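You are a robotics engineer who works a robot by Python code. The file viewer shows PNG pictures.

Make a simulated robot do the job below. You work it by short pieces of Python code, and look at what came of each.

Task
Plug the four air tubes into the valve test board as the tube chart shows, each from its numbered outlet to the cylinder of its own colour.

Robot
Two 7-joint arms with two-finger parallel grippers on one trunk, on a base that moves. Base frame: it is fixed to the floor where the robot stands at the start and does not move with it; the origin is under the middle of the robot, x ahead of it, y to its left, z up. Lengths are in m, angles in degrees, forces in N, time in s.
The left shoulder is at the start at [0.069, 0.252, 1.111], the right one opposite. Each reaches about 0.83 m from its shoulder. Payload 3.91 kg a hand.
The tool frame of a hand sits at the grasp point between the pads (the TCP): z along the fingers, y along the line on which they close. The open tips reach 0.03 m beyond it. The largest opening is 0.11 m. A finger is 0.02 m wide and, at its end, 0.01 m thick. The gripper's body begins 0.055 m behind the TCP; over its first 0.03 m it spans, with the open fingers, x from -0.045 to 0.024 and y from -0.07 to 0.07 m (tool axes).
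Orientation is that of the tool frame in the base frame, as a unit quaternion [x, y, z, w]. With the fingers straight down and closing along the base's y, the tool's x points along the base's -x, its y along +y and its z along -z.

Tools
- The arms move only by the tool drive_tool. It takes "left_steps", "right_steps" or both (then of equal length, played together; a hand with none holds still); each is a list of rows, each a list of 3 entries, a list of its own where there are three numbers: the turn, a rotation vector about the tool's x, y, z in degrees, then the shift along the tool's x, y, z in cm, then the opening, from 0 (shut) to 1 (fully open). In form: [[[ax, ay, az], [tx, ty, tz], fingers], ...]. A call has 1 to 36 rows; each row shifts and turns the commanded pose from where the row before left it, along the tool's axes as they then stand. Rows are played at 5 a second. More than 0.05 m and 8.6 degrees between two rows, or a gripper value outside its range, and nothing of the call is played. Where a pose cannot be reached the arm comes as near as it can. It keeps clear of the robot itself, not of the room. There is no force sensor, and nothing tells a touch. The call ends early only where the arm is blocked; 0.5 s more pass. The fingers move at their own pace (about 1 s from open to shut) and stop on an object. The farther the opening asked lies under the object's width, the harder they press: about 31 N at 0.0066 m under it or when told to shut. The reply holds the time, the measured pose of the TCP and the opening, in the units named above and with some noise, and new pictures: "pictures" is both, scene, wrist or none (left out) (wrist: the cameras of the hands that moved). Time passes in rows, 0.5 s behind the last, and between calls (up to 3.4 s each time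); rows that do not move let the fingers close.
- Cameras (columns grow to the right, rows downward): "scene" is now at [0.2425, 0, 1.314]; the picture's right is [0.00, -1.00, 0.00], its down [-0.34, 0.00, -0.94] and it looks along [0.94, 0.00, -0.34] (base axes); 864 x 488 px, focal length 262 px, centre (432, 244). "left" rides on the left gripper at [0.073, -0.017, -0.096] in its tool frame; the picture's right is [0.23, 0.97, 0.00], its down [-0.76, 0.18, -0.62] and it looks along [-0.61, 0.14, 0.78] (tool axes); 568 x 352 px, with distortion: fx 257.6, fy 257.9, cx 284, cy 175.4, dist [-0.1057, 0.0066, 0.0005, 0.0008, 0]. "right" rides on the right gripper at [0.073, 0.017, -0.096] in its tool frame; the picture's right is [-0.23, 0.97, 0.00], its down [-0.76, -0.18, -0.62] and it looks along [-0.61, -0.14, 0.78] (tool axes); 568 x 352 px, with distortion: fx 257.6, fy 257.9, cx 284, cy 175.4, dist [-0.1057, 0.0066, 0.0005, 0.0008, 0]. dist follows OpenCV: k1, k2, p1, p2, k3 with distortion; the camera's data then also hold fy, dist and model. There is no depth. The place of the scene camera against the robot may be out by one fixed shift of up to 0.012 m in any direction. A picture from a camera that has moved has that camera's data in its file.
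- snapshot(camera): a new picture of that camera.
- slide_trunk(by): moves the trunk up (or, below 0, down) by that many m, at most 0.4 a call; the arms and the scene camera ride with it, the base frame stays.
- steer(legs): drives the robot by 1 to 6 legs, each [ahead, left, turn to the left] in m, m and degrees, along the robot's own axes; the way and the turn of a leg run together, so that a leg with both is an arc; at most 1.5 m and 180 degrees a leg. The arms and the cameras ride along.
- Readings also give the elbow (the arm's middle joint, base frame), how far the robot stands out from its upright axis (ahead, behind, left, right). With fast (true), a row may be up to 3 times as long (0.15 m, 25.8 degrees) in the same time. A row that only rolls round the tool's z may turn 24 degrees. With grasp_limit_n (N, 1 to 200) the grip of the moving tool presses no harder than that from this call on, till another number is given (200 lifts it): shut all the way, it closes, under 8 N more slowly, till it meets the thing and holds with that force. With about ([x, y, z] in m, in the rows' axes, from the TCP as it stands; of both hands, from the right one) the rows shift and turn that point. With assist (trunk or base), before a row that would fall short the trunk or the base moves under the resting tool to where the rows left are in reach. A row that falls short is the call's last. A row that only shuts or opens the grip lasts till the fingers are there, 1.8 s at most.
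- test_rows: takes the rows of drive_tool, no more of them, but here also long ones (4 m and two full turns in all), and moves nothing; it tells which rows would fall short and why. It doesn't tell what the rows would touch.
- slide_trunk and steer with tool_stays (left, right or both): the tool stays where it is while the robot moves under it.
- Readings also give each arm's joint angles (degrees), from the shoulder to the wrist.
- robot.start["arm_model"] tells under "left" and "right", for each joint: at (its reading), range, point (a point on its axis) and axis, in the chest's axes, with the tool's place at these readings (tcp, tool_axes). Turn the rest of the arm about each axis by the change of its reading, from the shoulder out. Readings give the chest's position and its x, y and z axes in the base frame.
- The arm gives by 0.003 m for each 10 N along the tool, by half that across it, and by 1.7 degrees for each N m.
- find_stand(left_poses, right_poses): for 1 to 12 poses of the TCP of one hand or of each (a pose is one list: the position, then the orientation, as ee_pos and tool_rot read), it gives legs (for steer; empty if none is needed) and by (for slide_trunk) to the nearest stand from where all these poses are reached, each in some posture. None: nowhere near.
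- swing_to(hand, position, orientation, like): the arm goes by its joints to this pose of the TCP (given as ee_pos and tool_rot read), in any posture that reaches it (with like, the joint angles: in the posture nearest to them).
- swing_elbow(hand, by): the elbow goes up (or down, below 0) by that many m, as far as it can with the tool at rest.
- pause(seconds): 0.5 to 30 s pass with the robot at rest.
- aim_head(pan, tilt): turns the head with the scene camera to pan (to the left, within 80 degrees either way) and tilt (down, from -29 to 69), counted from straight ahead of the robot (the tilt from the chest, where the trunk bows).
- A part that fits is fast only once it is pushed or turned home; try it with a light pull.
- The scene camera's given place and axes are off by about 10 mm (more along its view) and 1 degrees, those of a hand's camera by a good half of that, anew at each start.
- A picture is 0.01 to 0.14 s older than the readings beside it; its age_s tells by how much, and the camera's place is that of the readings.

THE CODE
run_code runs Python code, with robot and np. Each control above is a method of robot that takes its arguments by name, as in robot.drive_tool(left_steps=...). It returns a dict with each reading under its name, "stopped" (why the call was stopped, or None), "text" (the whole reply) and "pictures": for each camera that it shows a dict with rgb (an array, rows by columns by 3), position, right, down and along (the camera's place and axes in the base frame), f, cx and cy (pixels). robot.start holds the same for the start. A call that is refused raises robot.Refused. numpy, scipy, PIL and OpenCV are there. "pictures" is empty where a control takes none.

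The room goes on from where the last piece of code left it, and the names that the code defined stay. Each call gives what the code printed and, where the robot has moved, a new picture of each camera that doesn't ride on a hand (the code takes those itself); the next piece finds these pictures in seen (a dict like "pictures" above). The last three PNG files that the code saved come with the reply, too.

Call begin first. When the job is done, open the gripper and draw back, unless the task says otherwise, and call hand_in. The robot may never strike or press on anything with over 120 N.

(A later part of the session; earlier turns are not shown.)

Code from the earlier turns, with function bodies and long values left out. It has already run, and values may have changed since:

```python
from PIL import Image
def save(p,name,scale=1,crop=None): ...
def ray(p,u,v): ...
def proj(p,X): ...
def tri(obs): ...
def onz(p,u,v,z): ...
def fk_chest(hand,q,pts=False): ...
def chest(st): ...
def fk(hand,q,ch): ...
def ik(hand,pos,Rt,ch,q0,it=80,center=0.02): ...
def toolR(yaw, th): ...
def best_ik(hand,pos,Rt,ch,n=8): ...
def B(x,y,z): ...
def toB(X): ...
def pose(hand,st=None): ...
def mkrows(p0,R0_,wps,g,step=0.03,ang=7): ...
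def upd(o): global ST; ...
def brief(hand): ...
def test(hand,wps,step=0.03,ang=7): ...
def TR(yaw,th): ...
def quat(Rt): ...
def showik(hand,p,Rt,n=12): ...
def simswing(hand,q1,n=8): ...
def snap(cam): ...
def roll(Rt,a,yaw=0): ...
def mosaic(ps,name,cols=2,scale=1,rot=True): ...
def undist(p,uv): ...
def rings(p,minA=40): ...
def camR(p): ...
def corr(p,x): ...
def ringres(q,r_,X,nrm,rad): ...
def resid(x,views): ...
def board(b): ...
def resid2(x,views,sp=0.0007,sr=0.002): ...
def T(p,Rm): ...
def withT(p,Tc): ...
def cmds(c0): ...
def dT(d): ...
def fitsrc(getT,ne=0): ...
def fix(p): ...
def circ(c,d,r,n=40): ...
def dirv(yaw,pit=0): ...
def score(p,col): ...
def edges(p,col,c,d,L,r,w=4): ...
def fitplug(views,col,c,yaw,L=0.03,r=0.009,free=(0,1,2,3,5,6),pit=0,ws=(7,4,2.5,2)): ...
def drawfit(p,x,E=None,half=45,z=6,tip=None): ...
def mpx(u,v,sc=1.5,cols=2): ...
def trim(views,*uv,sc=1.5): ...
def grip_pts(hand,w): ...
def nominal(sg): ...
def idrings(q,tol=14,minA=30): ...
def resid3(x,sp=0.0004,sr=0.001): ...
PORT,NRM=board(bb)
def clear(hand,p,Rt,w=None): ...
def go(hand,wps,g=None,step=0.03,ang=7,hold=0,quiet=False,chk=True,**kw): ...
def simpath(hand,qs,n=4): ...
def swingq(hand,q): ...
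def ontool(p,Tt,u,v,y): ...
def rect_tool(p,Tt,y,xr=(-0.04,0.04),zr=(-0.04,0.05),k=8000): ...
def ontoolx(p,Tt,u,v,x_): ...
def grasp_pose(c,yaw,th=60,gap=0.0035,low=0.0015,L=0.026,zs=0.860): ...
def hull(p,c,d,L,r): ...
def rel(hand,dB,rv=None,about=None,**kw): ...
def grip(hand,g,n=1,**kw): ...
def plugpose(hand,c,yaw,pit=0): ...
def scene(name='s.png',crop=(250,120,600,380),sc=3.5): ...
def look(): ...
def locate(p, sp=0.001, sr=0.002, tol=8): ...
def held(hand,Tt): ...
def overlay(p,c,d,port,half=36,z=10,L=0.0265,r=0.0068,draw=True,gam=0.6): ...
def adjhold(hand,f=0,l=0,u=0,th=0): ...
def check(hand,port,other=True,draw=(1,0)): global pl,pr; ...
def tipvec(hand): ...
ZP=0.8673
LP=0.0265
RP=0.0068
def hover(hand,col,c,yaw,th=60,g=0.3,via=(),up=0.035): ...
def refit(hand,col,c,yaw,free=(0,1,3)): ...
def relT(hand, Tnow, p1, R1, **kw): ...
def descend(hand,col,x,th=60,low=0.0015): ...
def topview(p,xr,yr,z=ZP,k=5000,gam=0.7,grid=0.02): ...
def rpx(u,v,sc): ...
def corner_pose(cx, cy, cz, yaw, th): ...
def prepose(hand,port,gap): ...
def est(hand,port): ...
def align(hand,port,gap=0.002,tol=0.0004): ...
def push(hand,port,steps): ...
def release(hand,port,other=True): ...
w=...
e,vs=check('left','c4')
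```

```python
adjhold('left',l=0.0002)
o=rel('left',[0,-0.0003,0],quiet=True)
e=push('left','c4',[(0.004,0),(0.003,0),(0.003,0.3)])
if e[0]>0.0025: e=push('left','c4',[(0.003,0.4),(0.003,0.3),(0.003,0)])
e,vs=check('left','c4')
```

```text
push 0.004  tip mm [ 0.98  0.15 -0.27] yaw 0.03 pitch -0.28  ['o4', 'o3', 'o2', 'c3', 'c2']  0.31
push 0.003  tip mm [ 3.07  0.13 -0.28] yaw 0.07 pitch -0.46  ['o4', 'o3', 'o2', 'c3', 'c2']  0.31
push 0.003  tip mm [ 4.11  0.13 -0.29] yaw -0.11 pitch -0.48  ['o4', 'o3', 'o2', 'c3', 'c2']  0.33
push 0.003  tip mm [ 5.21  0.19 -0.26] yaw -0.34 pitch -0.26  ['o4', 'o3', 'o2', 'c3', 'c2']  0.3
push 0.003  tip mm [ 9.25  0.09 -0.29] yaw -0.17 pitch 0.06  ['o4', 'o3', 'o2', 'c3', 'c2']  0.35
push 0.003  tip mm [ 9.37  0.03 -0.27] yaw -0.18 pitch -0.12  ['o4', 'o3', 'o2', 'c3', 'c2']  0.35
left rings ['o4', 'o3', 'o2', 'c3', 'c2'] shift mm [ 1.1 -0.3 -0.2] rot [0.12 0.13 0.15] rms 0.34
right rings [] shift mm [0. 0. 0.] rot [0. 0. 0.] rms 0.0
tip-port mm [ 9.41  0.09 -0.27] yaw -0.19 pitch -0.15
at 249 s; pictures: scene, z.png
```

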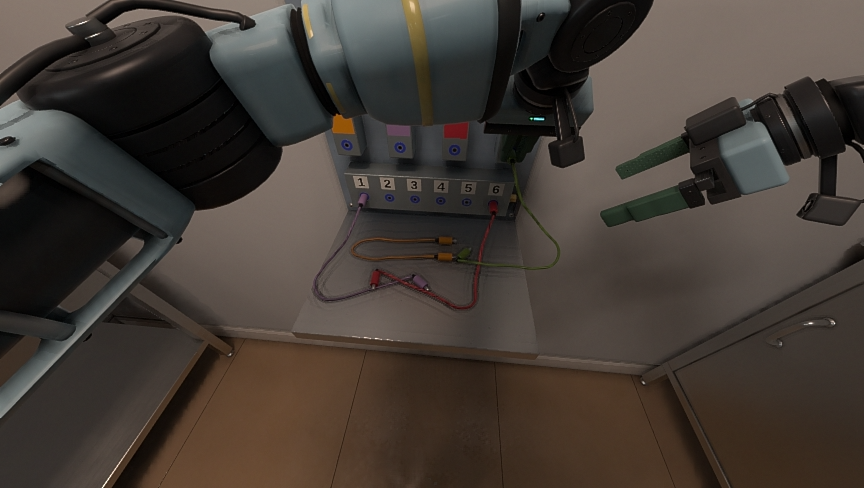

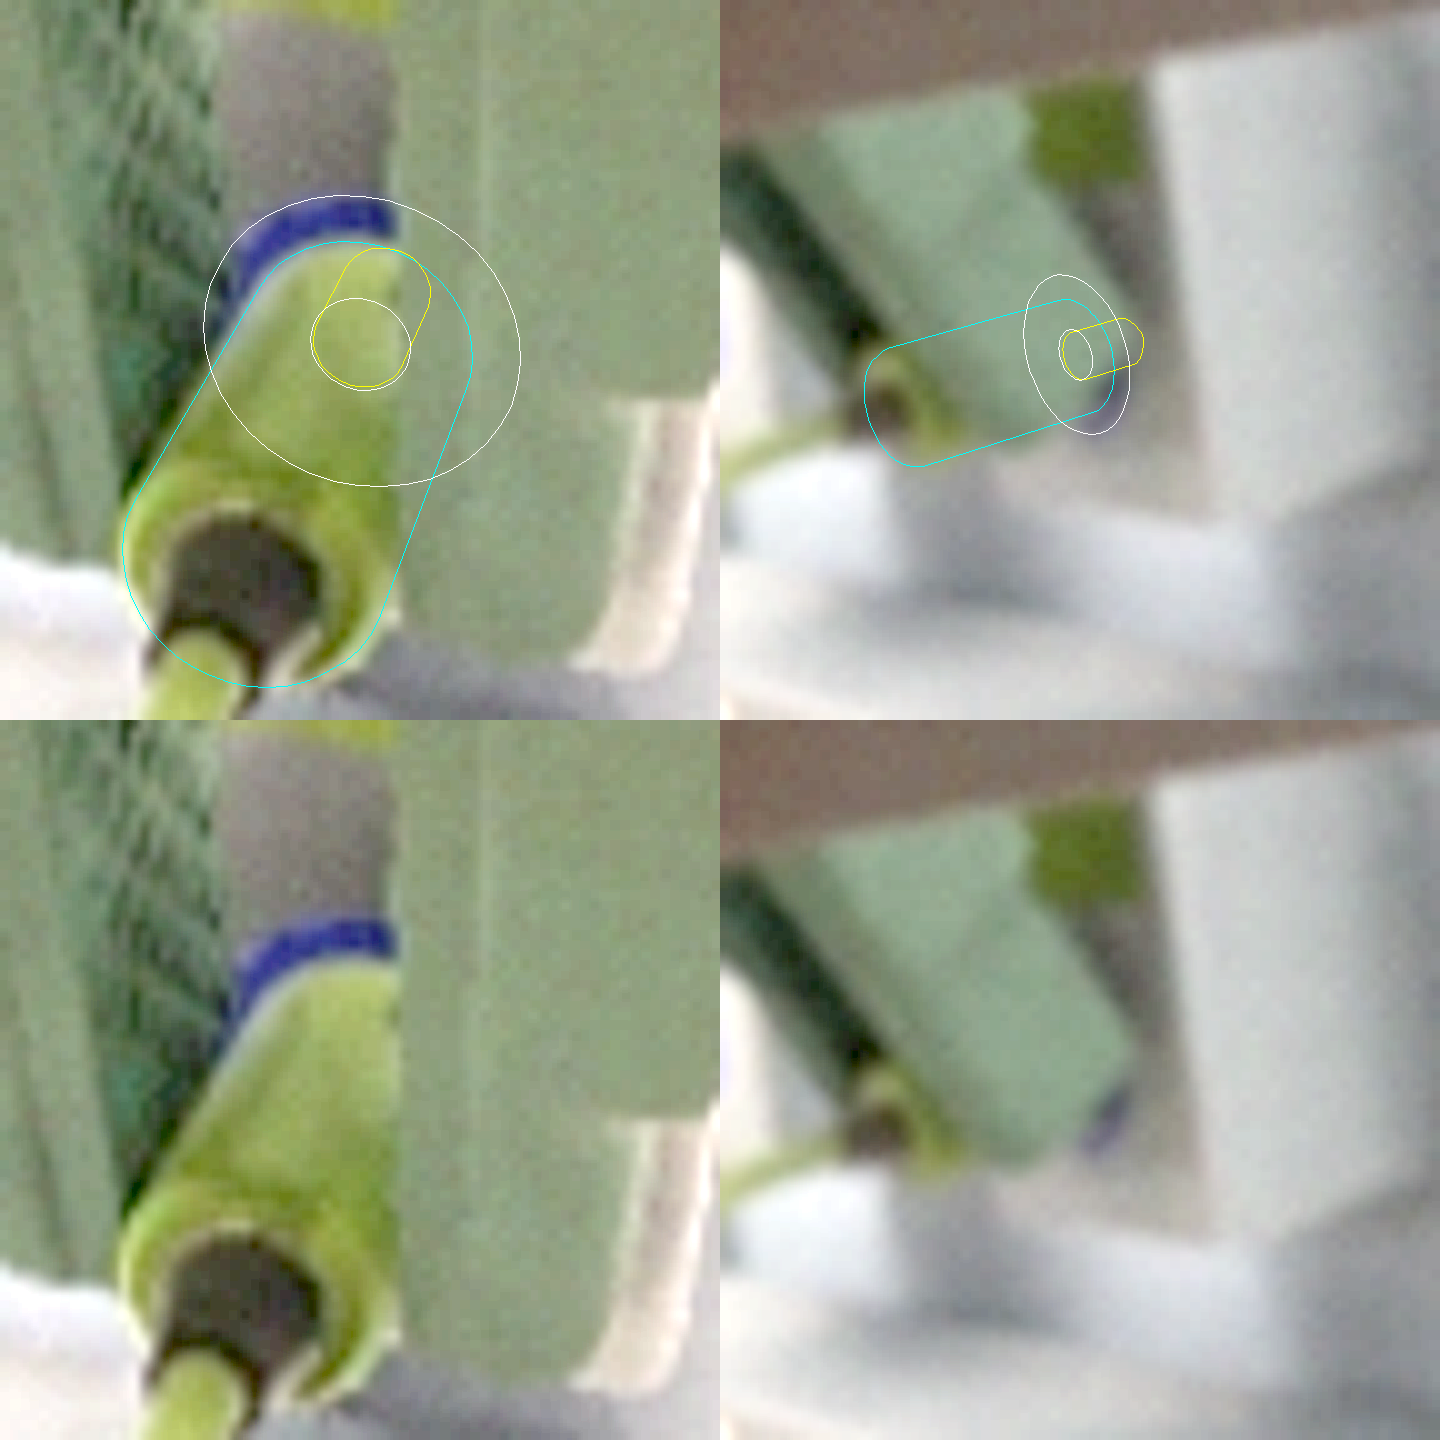

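```python
e=push('left','c4',[(-0.0077,-1.0),(-0.003,0)])
assert e[0]>0.0085
vs=release('left','c4')
o=go('left',[(B(-0.13,-0.06,1.12),TR(-10,62)),(B(-0.15,0.16,1.12),TR(-40,65))])
S3=scene(crop=(280,130,580,350),sc=4.5)
```

```text
push -0.0077  tip mm [ 9.39  0.07 -0.32] yaw -0.11 pitch -0.32  ['o4', 'o3', 'o2', 'c3', 'c2']  0.32
push -0.003  tip mm [ 9.33  0.08 -0.16] yaw -0.24 pitch 0.10  ['o4', 'o3', 'o2', 'c3', 'c2']  0.35
push 0.007  tip mm [ 9.36  0.07 -0.31] yaw -0.17 pitch -0.52  ['o4', 'o3', 'o2', 'c3', 'c2']  0.31
push -0.004  tip mm [ 9.31  0.04 -0.3 ] yaw -0.12 pitch -0.31  ['o4', 'o3', 'o2', 'c3', 'c2']  0.33
left B [-0.0258 -0.1343  1.0648] w 0.0294 q [130.1, -5.2, -82.5, 67.0, 69.0, -91.0, 71.3] t 253.7
 err mm [ 0.5 -1.   0.7] deg [-0.11 -0.02 -0.03] left B [-0.0432 -0.1353  1.1005] w 0.0294 q [132.3, -4.8, -80.5, 69.2, 70.9, -94.2, 72.5] t 255.0
left rings ['o4', 'o3', 'o2', 'c3', 'c2', 'c1'] shift mm [-0.7  0.1  0.1] rot [0.07 0.14 0.15] rms 0.33
right rings [] shift mm [0. 0. 0.] rot [0. 0. 0.] rms 0.0
 err mm [-1.9 -0.8  0.4] deg [ 0.17 -0.39 -0.1 ] left B [-0.1519  0.1592  1.1204] w 0.0294 q [124.2, 52.4, -61.2, 117.0, 96.6, -95.0, 26.8] t 257.9
at 258 s; pictures: scene, z.png, s.png
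```

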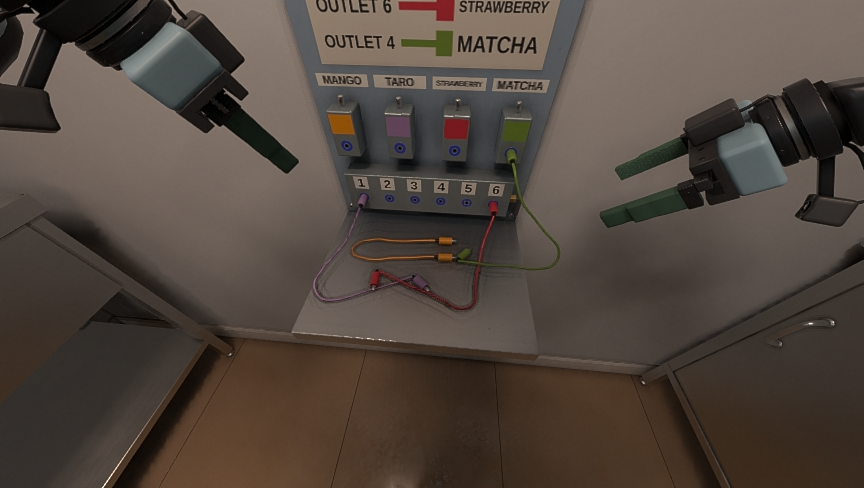

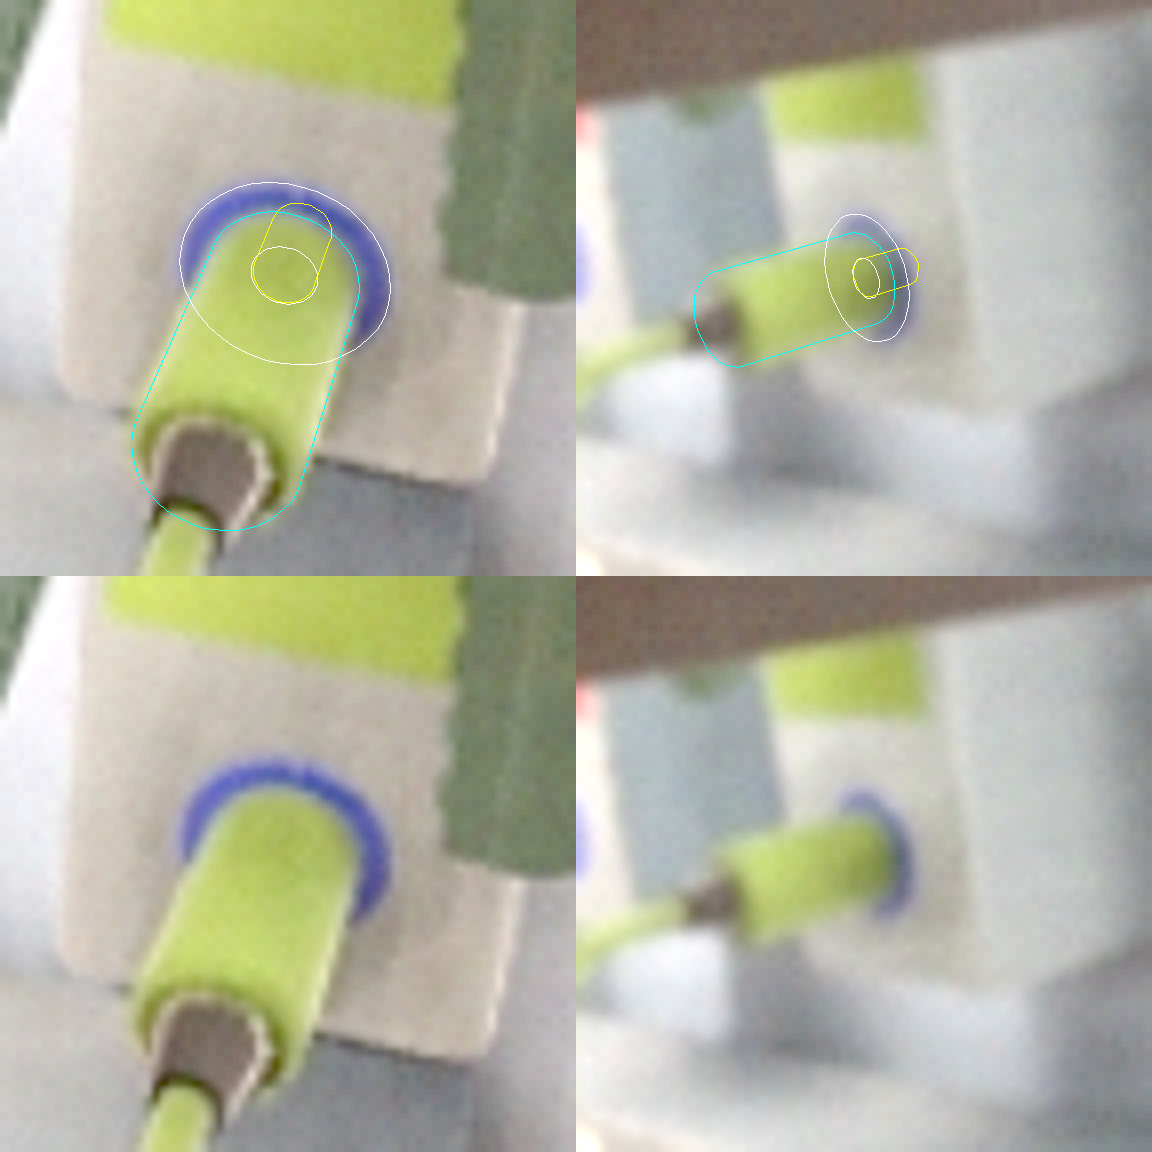

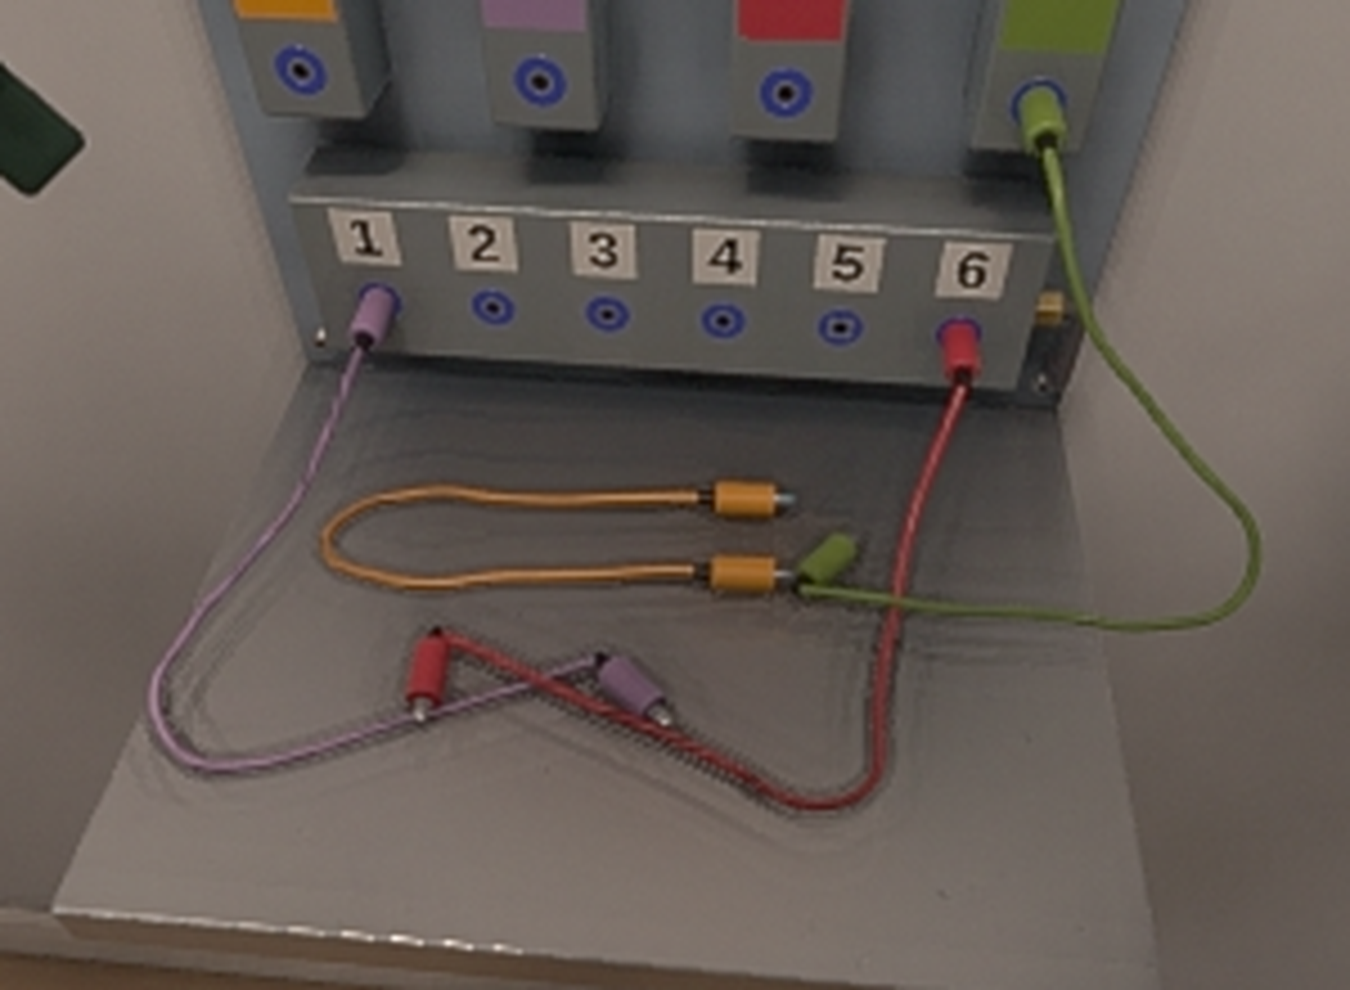

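```python
o=go('left',[(B(-0.11,0.02,1.0),TR(-10,92))],g=1.0,hold=3)
pl=fix(snap('left'));mosaic([pl],'l.png',1,2.2)
Image.fromarray(topview(pl,(-0.22,0.0),(-0.16,0.16),k=4000)).save('z.png')
```

```text
err mm [-0.6 -0.9 -1.2] deg [0.27 0.21 0.13] left B [-0.1106  0.0191  0.9988] w 0.1097 q [122.2, 19.8, -80.6, 89.7, 94.7, -101.8, 61.4] t 260.0
at 260 s; pictures: scene, l.png, z.png
```

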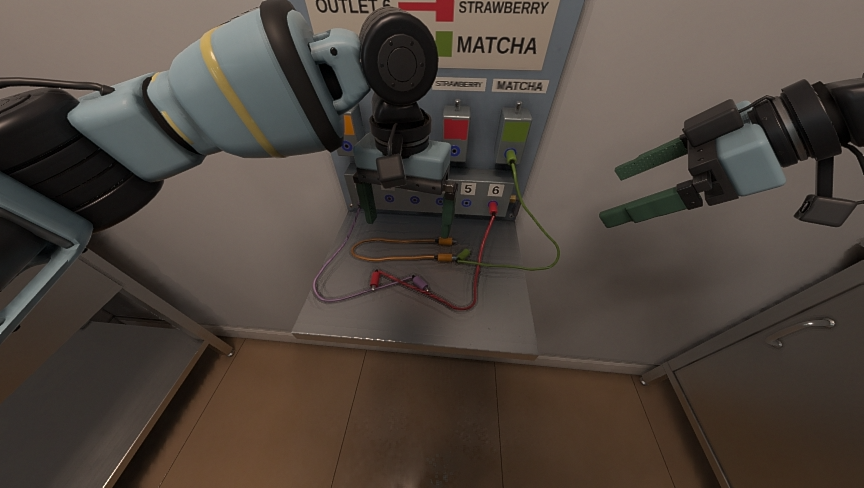

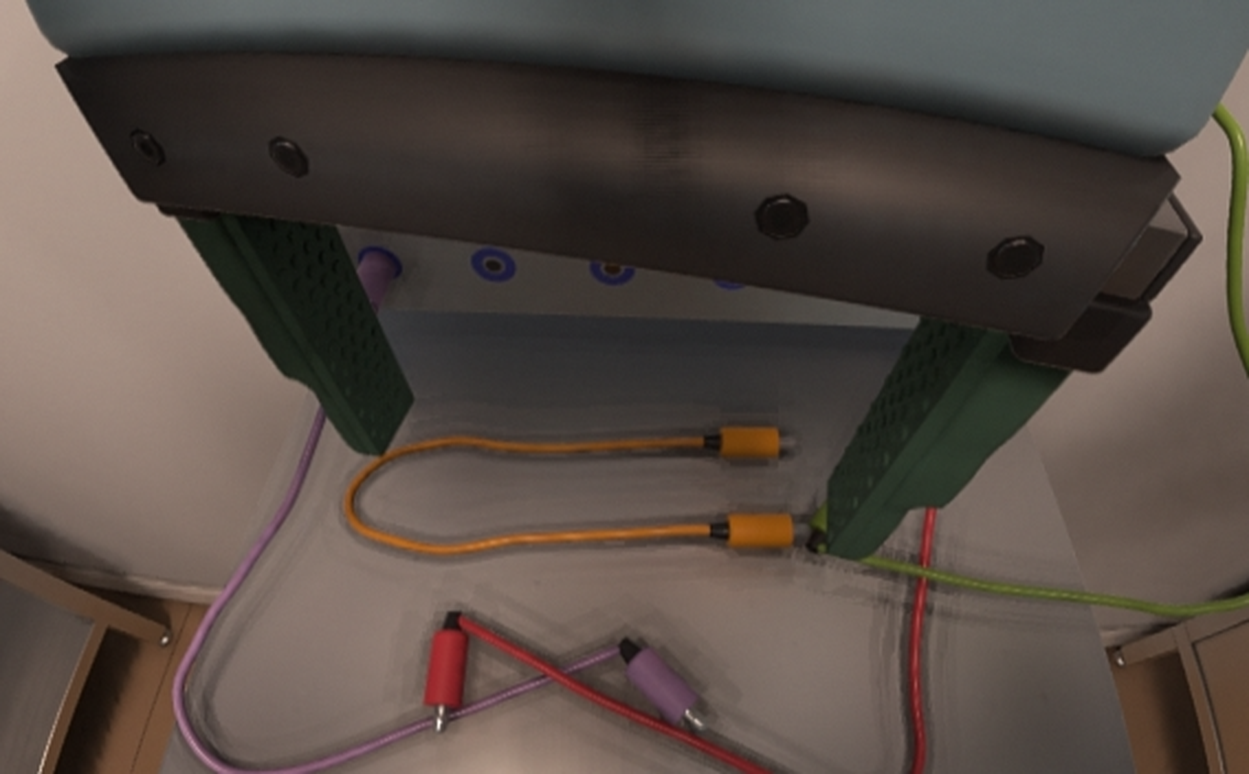

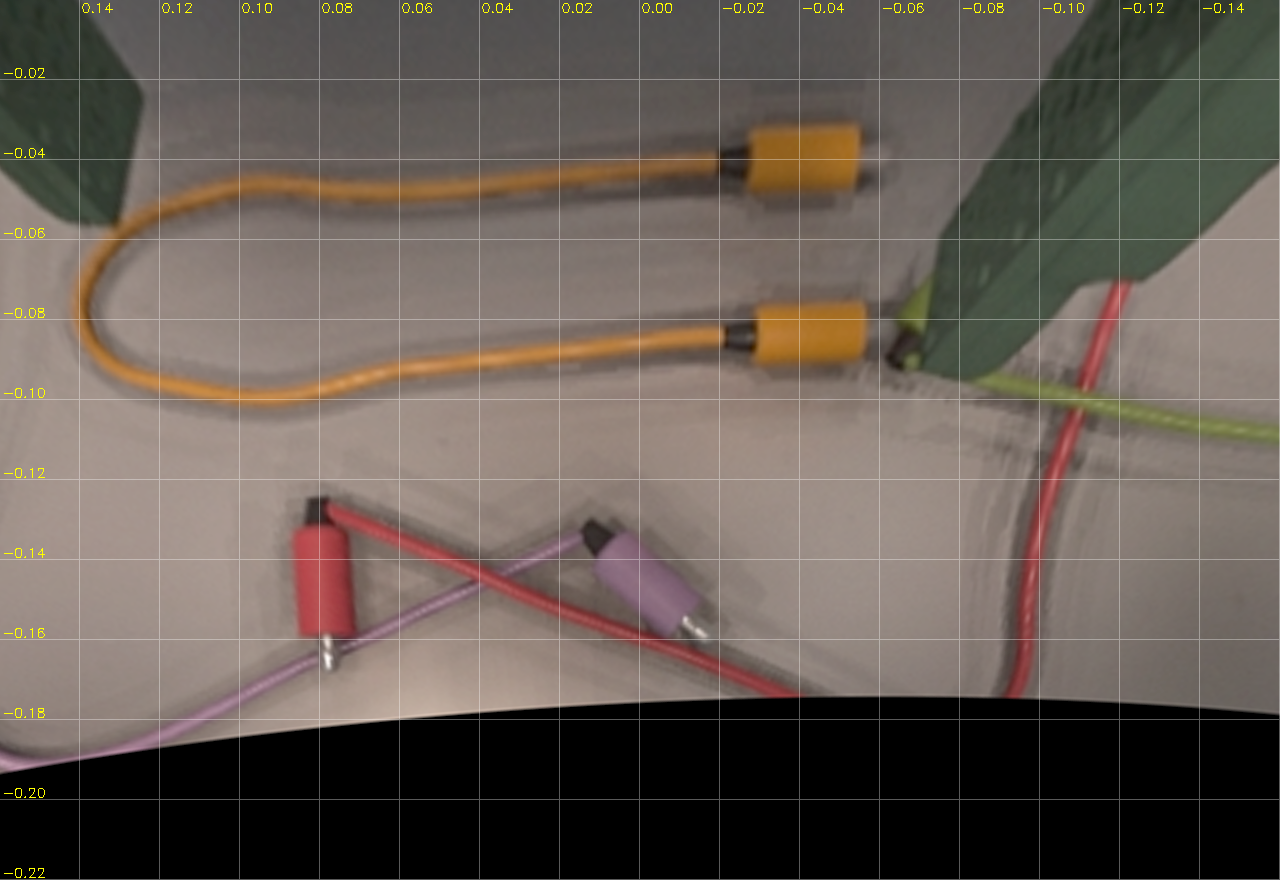

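```python
xr,res,E=fitplug([pl],'r',B(-0.145,0.079,ZP),183,LP,RP,free=(0,1,3));print(toB(xr[:3]),xr[3],res)
o=go('left',[(B(-0.14,0.12,1.08),TR(-30,75)),(B(-0.16,0.30,1.08),TR(-50,60))],g=0.3)
via=[(B(-0.13,-0.25,1.13),TR(70,65)),(B(-0.15,-0.05,1.10),TR(120,80)),(B(-0.15,0.06,1.03),TR(170,88))]
x,p=hover('right','r',xr[:3],xr[3],th=88,g=0.2,via=via,up=0.03)
```

```text
[-0.1451  0.0791  0.8673] 184.2791151618111 0.11556711452655577
 err mm [ 0.5  2.7 -1.8] deg [-0.38 -0.01  0.18] left B [-0.1595  0.3027  1.0782] w 0.0329 q [113.9, 78.1, -59.6, 114.8, 105.9, -83.6, -9.8] t 262.9
clear (37, 31) (37, 1)
 err mm [-0.6 -0.9 -0.5] deg [-0.4   0.02 -0.11] right B [-0.1444  0.0784  0.9213] w 0.0227 q [118.0, -9.5, -88.0, 68.3, 90.2, -92.7, -106.8] t 268.4
plug [-0.1463  0.0797  0.8673] yaw 184.3 res 0.42 66
at 268 s; pictures: scene, l.png
```

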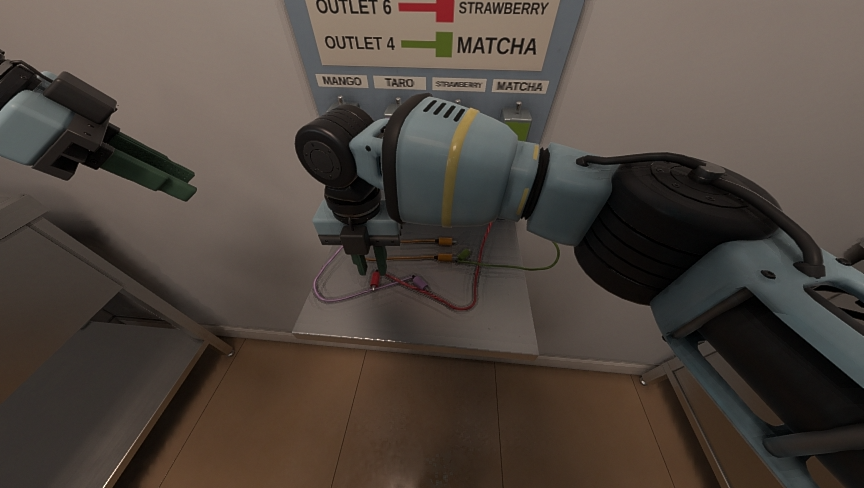

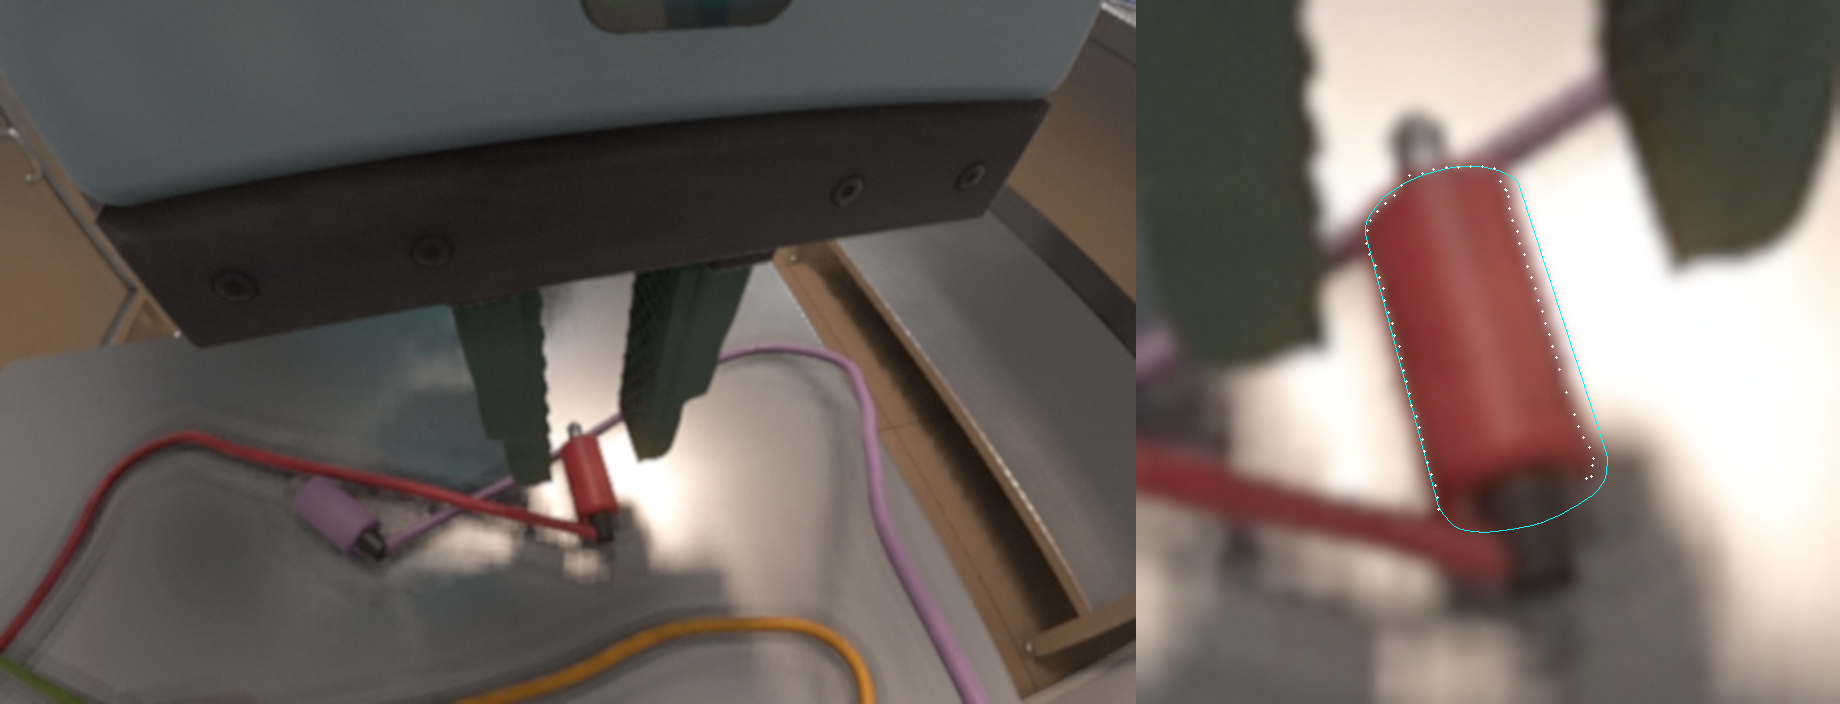

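```python
x=descend('right','r',x,th=88,low=0.0025);o=grip('right',0,2)
o=rel('right',[0.002,0,0.03],step=0.01,hold=1)
w=[plugpose('right',B(-0.16,0.07,0.915),130),plugpose('right',B(-0.195,0.035,0.91),80),plugpose('right',B(-0.205,0.02,0.885),60)]
o=go('right',w,step=0.01,ang=6,hold=2)
pr=fix(snap('right'));mosaic([pr],'r.png',1,1.8);_=scene(sc=3)
```

```text
err mm [-0.3 -0.8  0.3] deg [-0.19  0.19  0.3 ] right B [-0.1453  0.079   0.8971] w 0.0227 q [115.4, -9.4, -89.2, 68.4, 88.2, -90.6, -107.4] t 269.5
plug [-0.1467  0.0778  0.8673] yaw 185.5 res 0.6 74
 err mm [-1.1  1.1  0.8] deg [ 0.23 -0.33 -0.45] right B [-0.1464  0.0792  0.8936] w 0.0227 q [115.2, -9.3, -89.6, 68.9, 87.6, -90.2, -107.5] t 270.4
plug [-0.1472  0.0779  0.8673] yaw 183.9 res 0.41 92
in tool [0.     0.0011 0.0267] wanted [-0.0009 -0.0002  0.0256]
right B [-0.1464  0.0788  0.8936] w 0.0127 q [115.3, -9.3, -89.6, 69.0, 87.6, -90.2, -107.4] t 272.1
 err mm [ 3.1  0.5 -0.8] deg [0.04 0.36 0.11] right B [-0.1413  0.0793  0.9228] w 0.0127 q [117.5, -9.5, -87.2, 68.2, 89.0, -92.8, -108.0] t 273.2
 err mm [-2.  -1.6 -0.9] deg [ 0.22  0.24 -0.07] right B [-0.2075  0.0177  0.9108] w 0.0127 q [114.6, 5.2, -87.5, 98.6, 85.2, -90.7, 32.8] t 278.3
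at 278 s; pictures: scene, l.png, r.png, s.png
```

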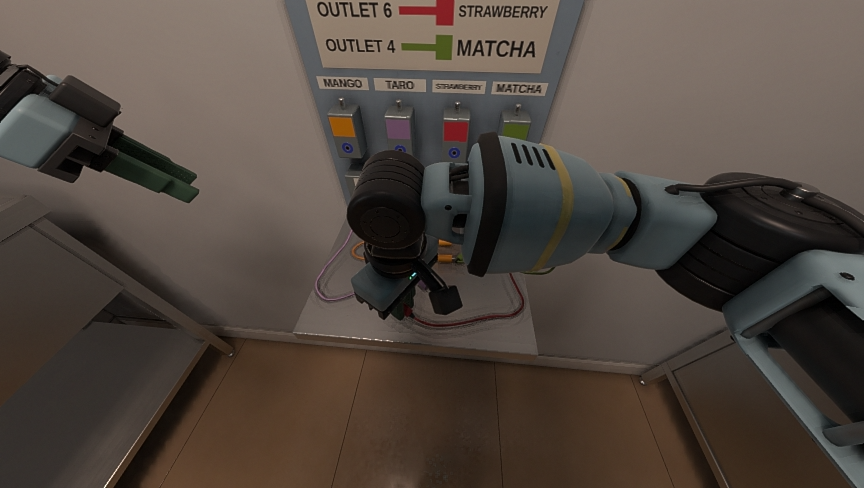

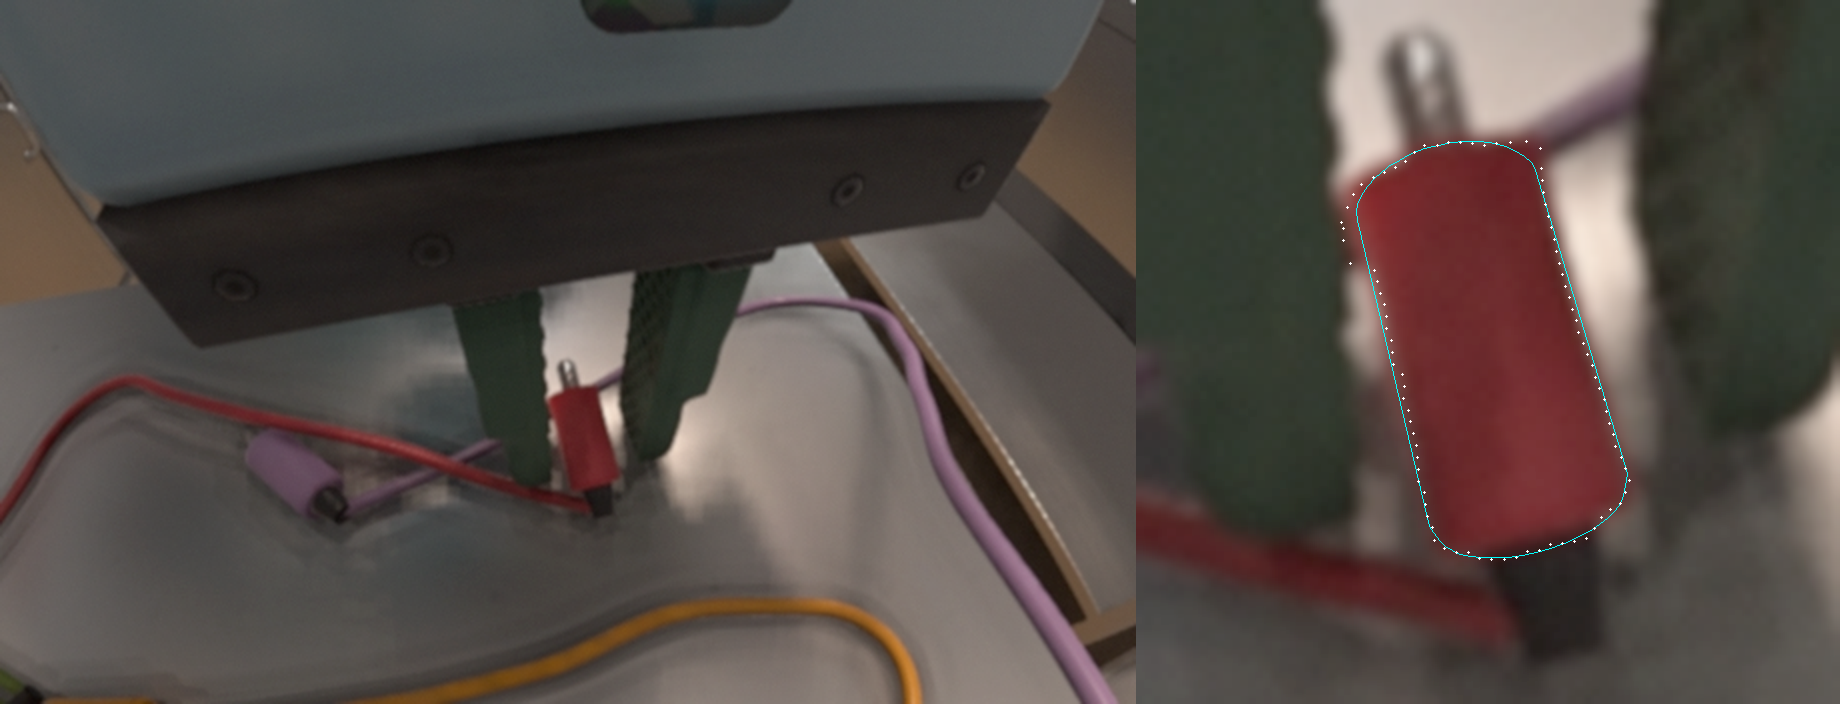

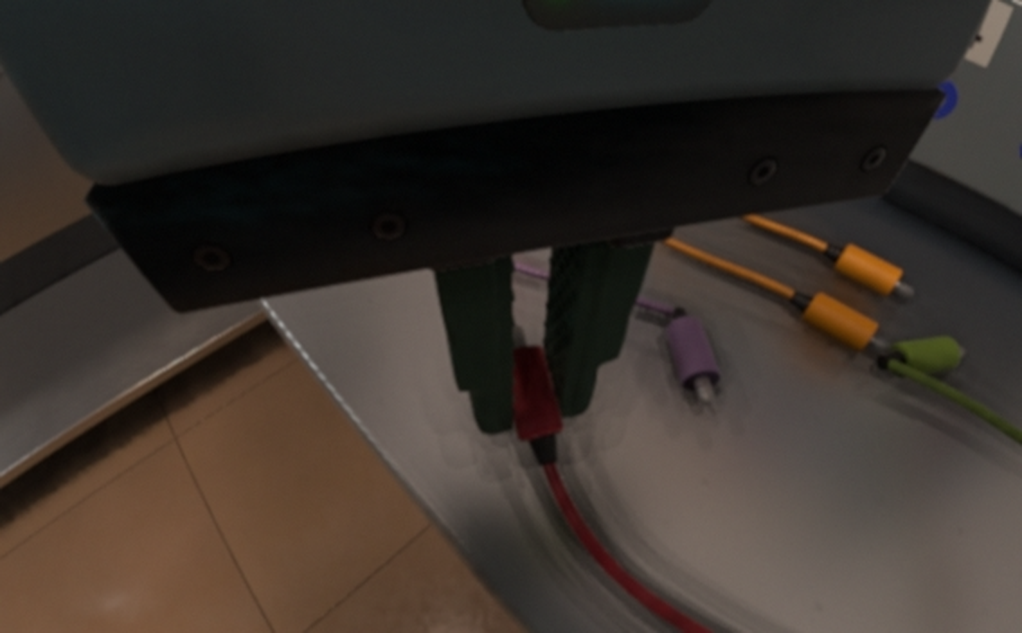

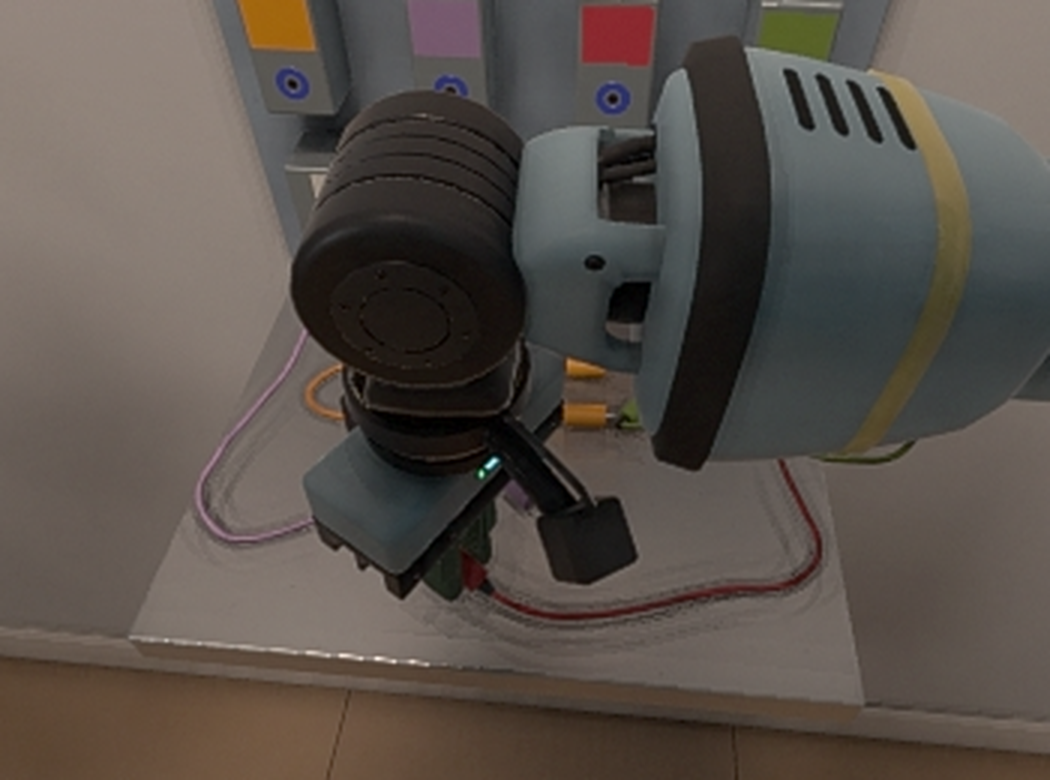

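```python
c,d=held('right',pr['T'])
xx,res,E=fitplug([p],'r',x[:3],x[3],LP,RP,free=(0,1,3)) if False else (None,None,None)
Image.fromarray(np.hstack([overlay(pr,c,dirv(60,pt),None,half=45,z=6) for pt in (0,15,30)])).save('z.png')
o=go('left',[(B(-0.13,0.2,0.98),TR(-80,50))],g=1.0,hold=2)
pl=fix(snap('left'));mosaic([pl],'l.png',1,2.2)
```

```text
err mm [-3.1 -1.6  0.3] deg [ 0.09  0.06 -0.02] left B [-0.1331  0.1984  0.9803] w 0.1096 q [101.4, 66.4, -66.1, 110.4, 111.1, -68.1, -40.2] t 279.9
at 280 s; pictures: scene, z.png, l.png
```

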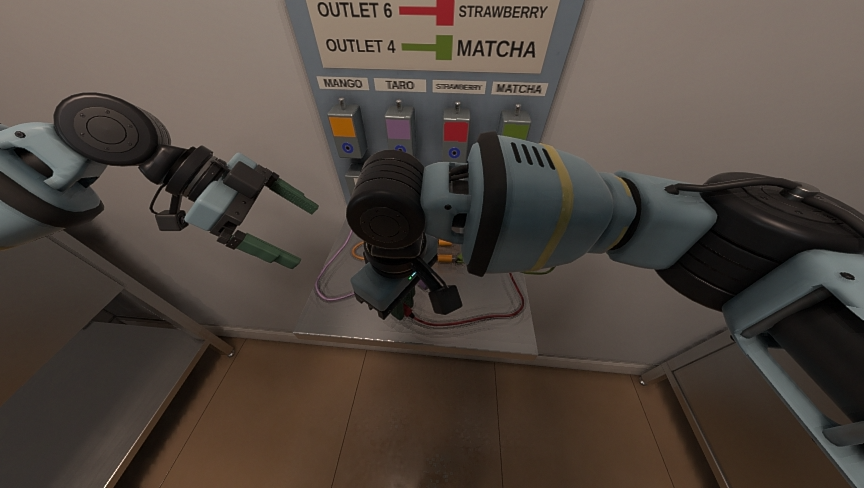

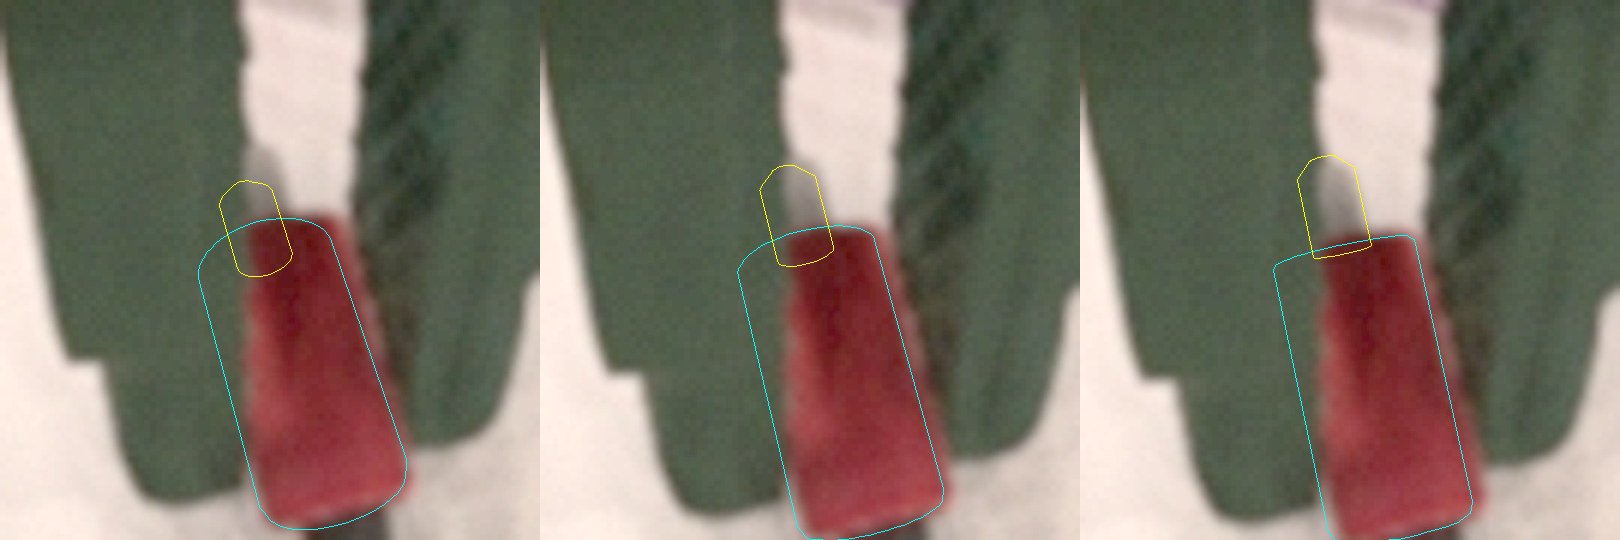

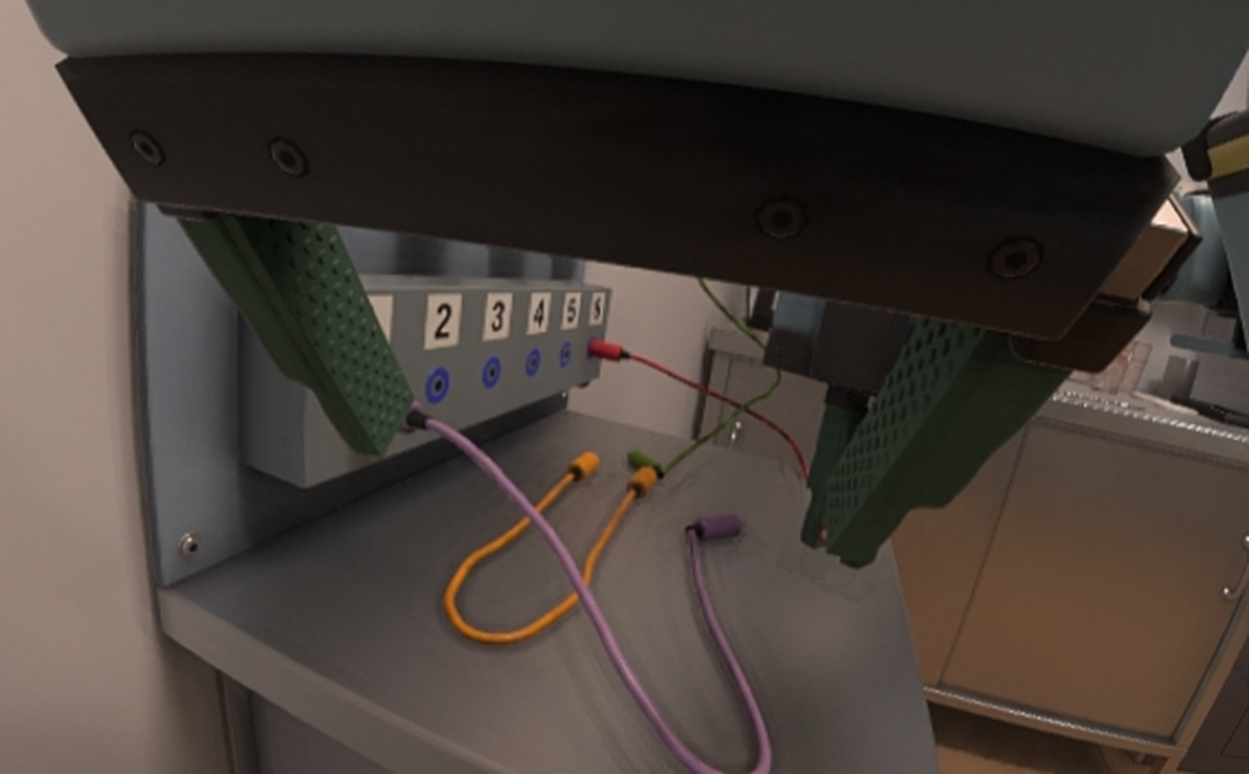

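```python
p_,R_=pose('right');o=rel('right',[0,0,0.8935-p_[2]],step=0.005,hold=1)
o=grip('right',0.19,3)
x,p=refit('right','r',held('right',T(*pose('right')))[0],60)
gp=grasp_pose(x[:3],x[3],th=60,L=LP,low=0.002);gm=grasp_pose(x[:3],x[3],th=75,L=LP,low=0.0025)
o=go('right',[gm,gp],step=0.004,ang=4,hold=2)
x,p=refit('right','r',x[:3],x[3])
```

```text
err mm [ 0.8 -0.2 -0.6] deg [0. 0. 0.] right B [-0.2066  0.0189  0.8929] w 0.0127 q [114.5, 5.0, -89.6, 98.4, 84.5, -88.6, 32.8] t 281.1
right B [-0.2065  0.0188  0.8927] w 0.0207 q [114.5, 5.1, -89.6, 98.4, 84.5, -88.6, 32.7] t 282.3
plug [-0.2089  0.0165  0.8673] yaw 85.2 res 0.63 77
 err mm [0.3 1.1 0.8] deg [ 0.12 -0.07  0.33] right B [-0.2097  0.0037  0.8938] w 0.0207 q [104.9, 22.8, -84.3, 114.1, 75.7, -65.5, 4.5] t 285.2
plug [-0.2083  0.0135  0.8673] yaw 100.9 res 0.32 74
at 285 s; pictures: scene, l.png
```

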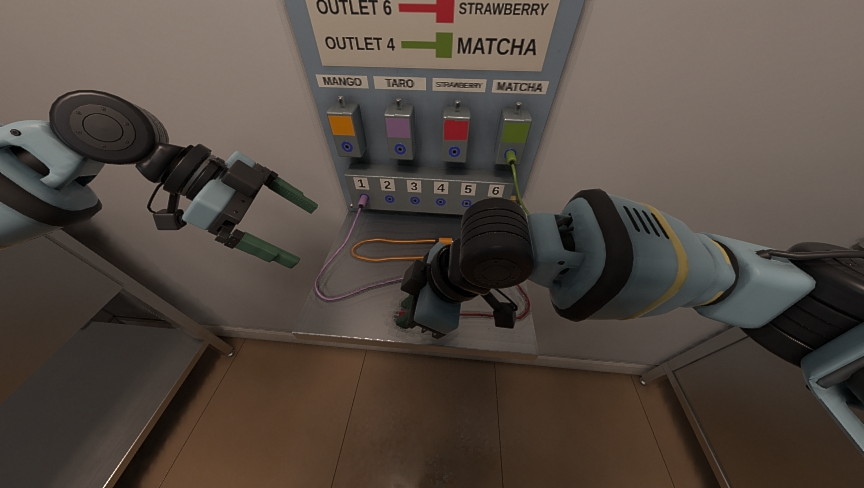

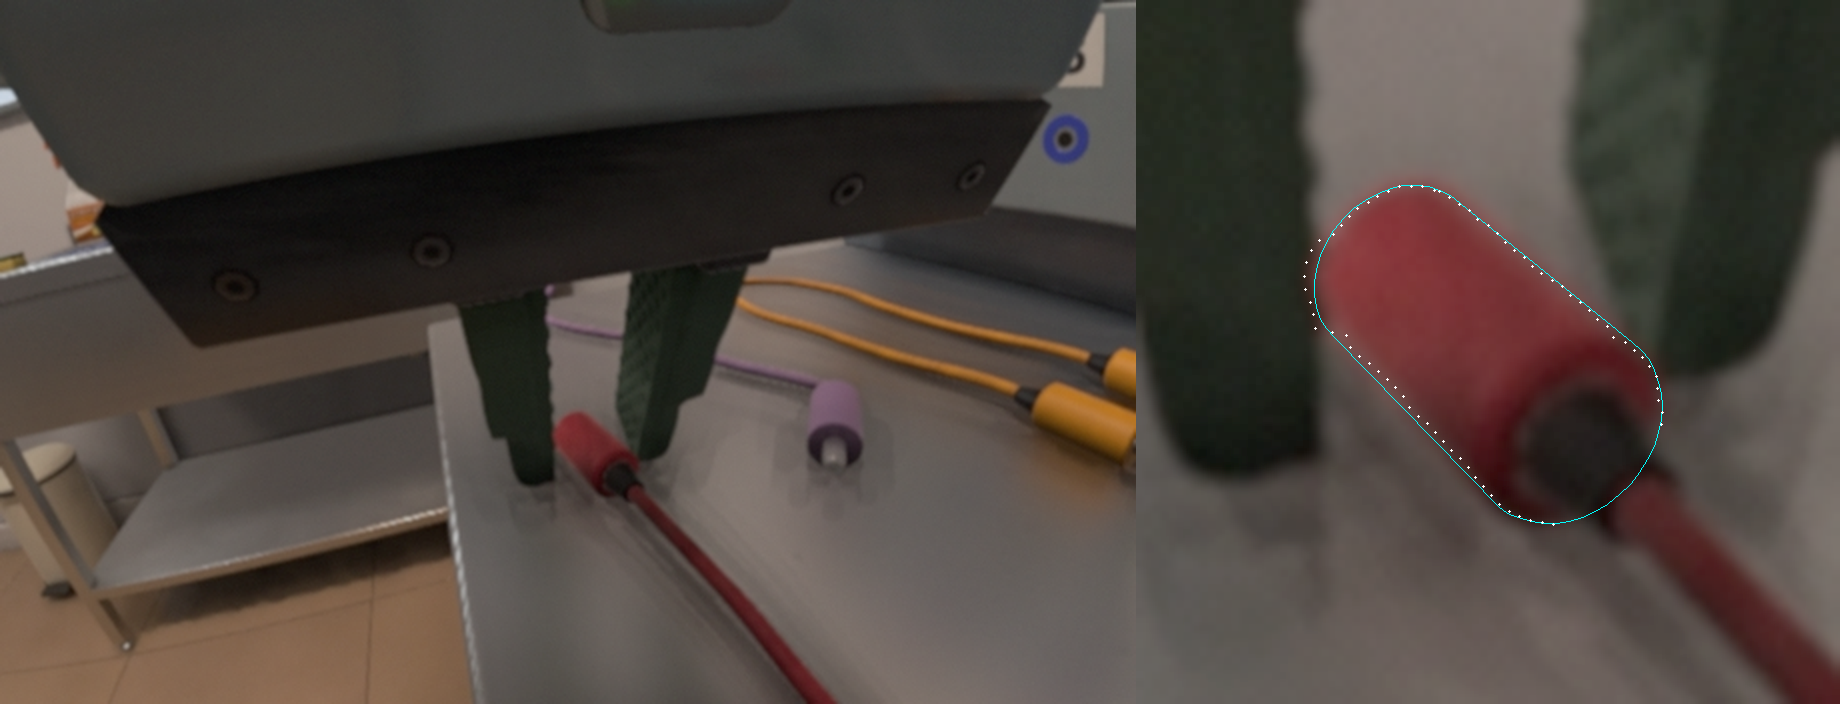

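```python
o=grip('right',0.24,1)
gp=grasp_pose(x[:3],x[3],th=60,L=LP,low=0.002);o=go('right',[gp],step=0.004,ang=4,hold=3)
x,p=refit('right','r',x[:3],x[3])
gp=grasp_pose(x[:3],x[3],th=60,L=LP,low=0.001);o=relT('right',p['T'],*gp,step=0.004,ang=4,hold=3)
x,p=refit('right','r',x[:3],x[3]);ci=(np.linalg.inv(p['T'])@np.r_[x[:3],1])[:3];print(ci,gp[1].T@(x[:3]-gp[0]))
```

```text
right B [-0.2097  0.0037  0.8939] w 0.0266 q [104.9, 22.8, -84.3, 114.2, 75.7, -65.5, 4.5] t 285.8
 err mm [-0.6  1.  -0.9] deg [-0.26  0.39  0.23] right B [-0.2063  0.0009  0.8921] w 0.0266 q [104.6, 22.2, -82.9, 108.0, 87.2, -67.0, -18.5] t 287.3
plug [-0.2086  0.0125  0.8673] yaw 99.8 res 0.31 66
 err mm [ 0.  -1.2  0.6] deg [-0.07 -0.42 -0.28] right B [-0.2062 -0.0018  0.8917] w 0.0266 q [104.6, 22.8, -83.2, 109.1, 85.7, -66.7, -16.6] t 288.2
plug [-0.2093  0.0125  0.8673] yaw 98.7 res 0.28 63
[-0.001  -0.0005  0.0285] [0.0002 0.0007 0.0284]
at 288 s; pictures: scene, l.png
```

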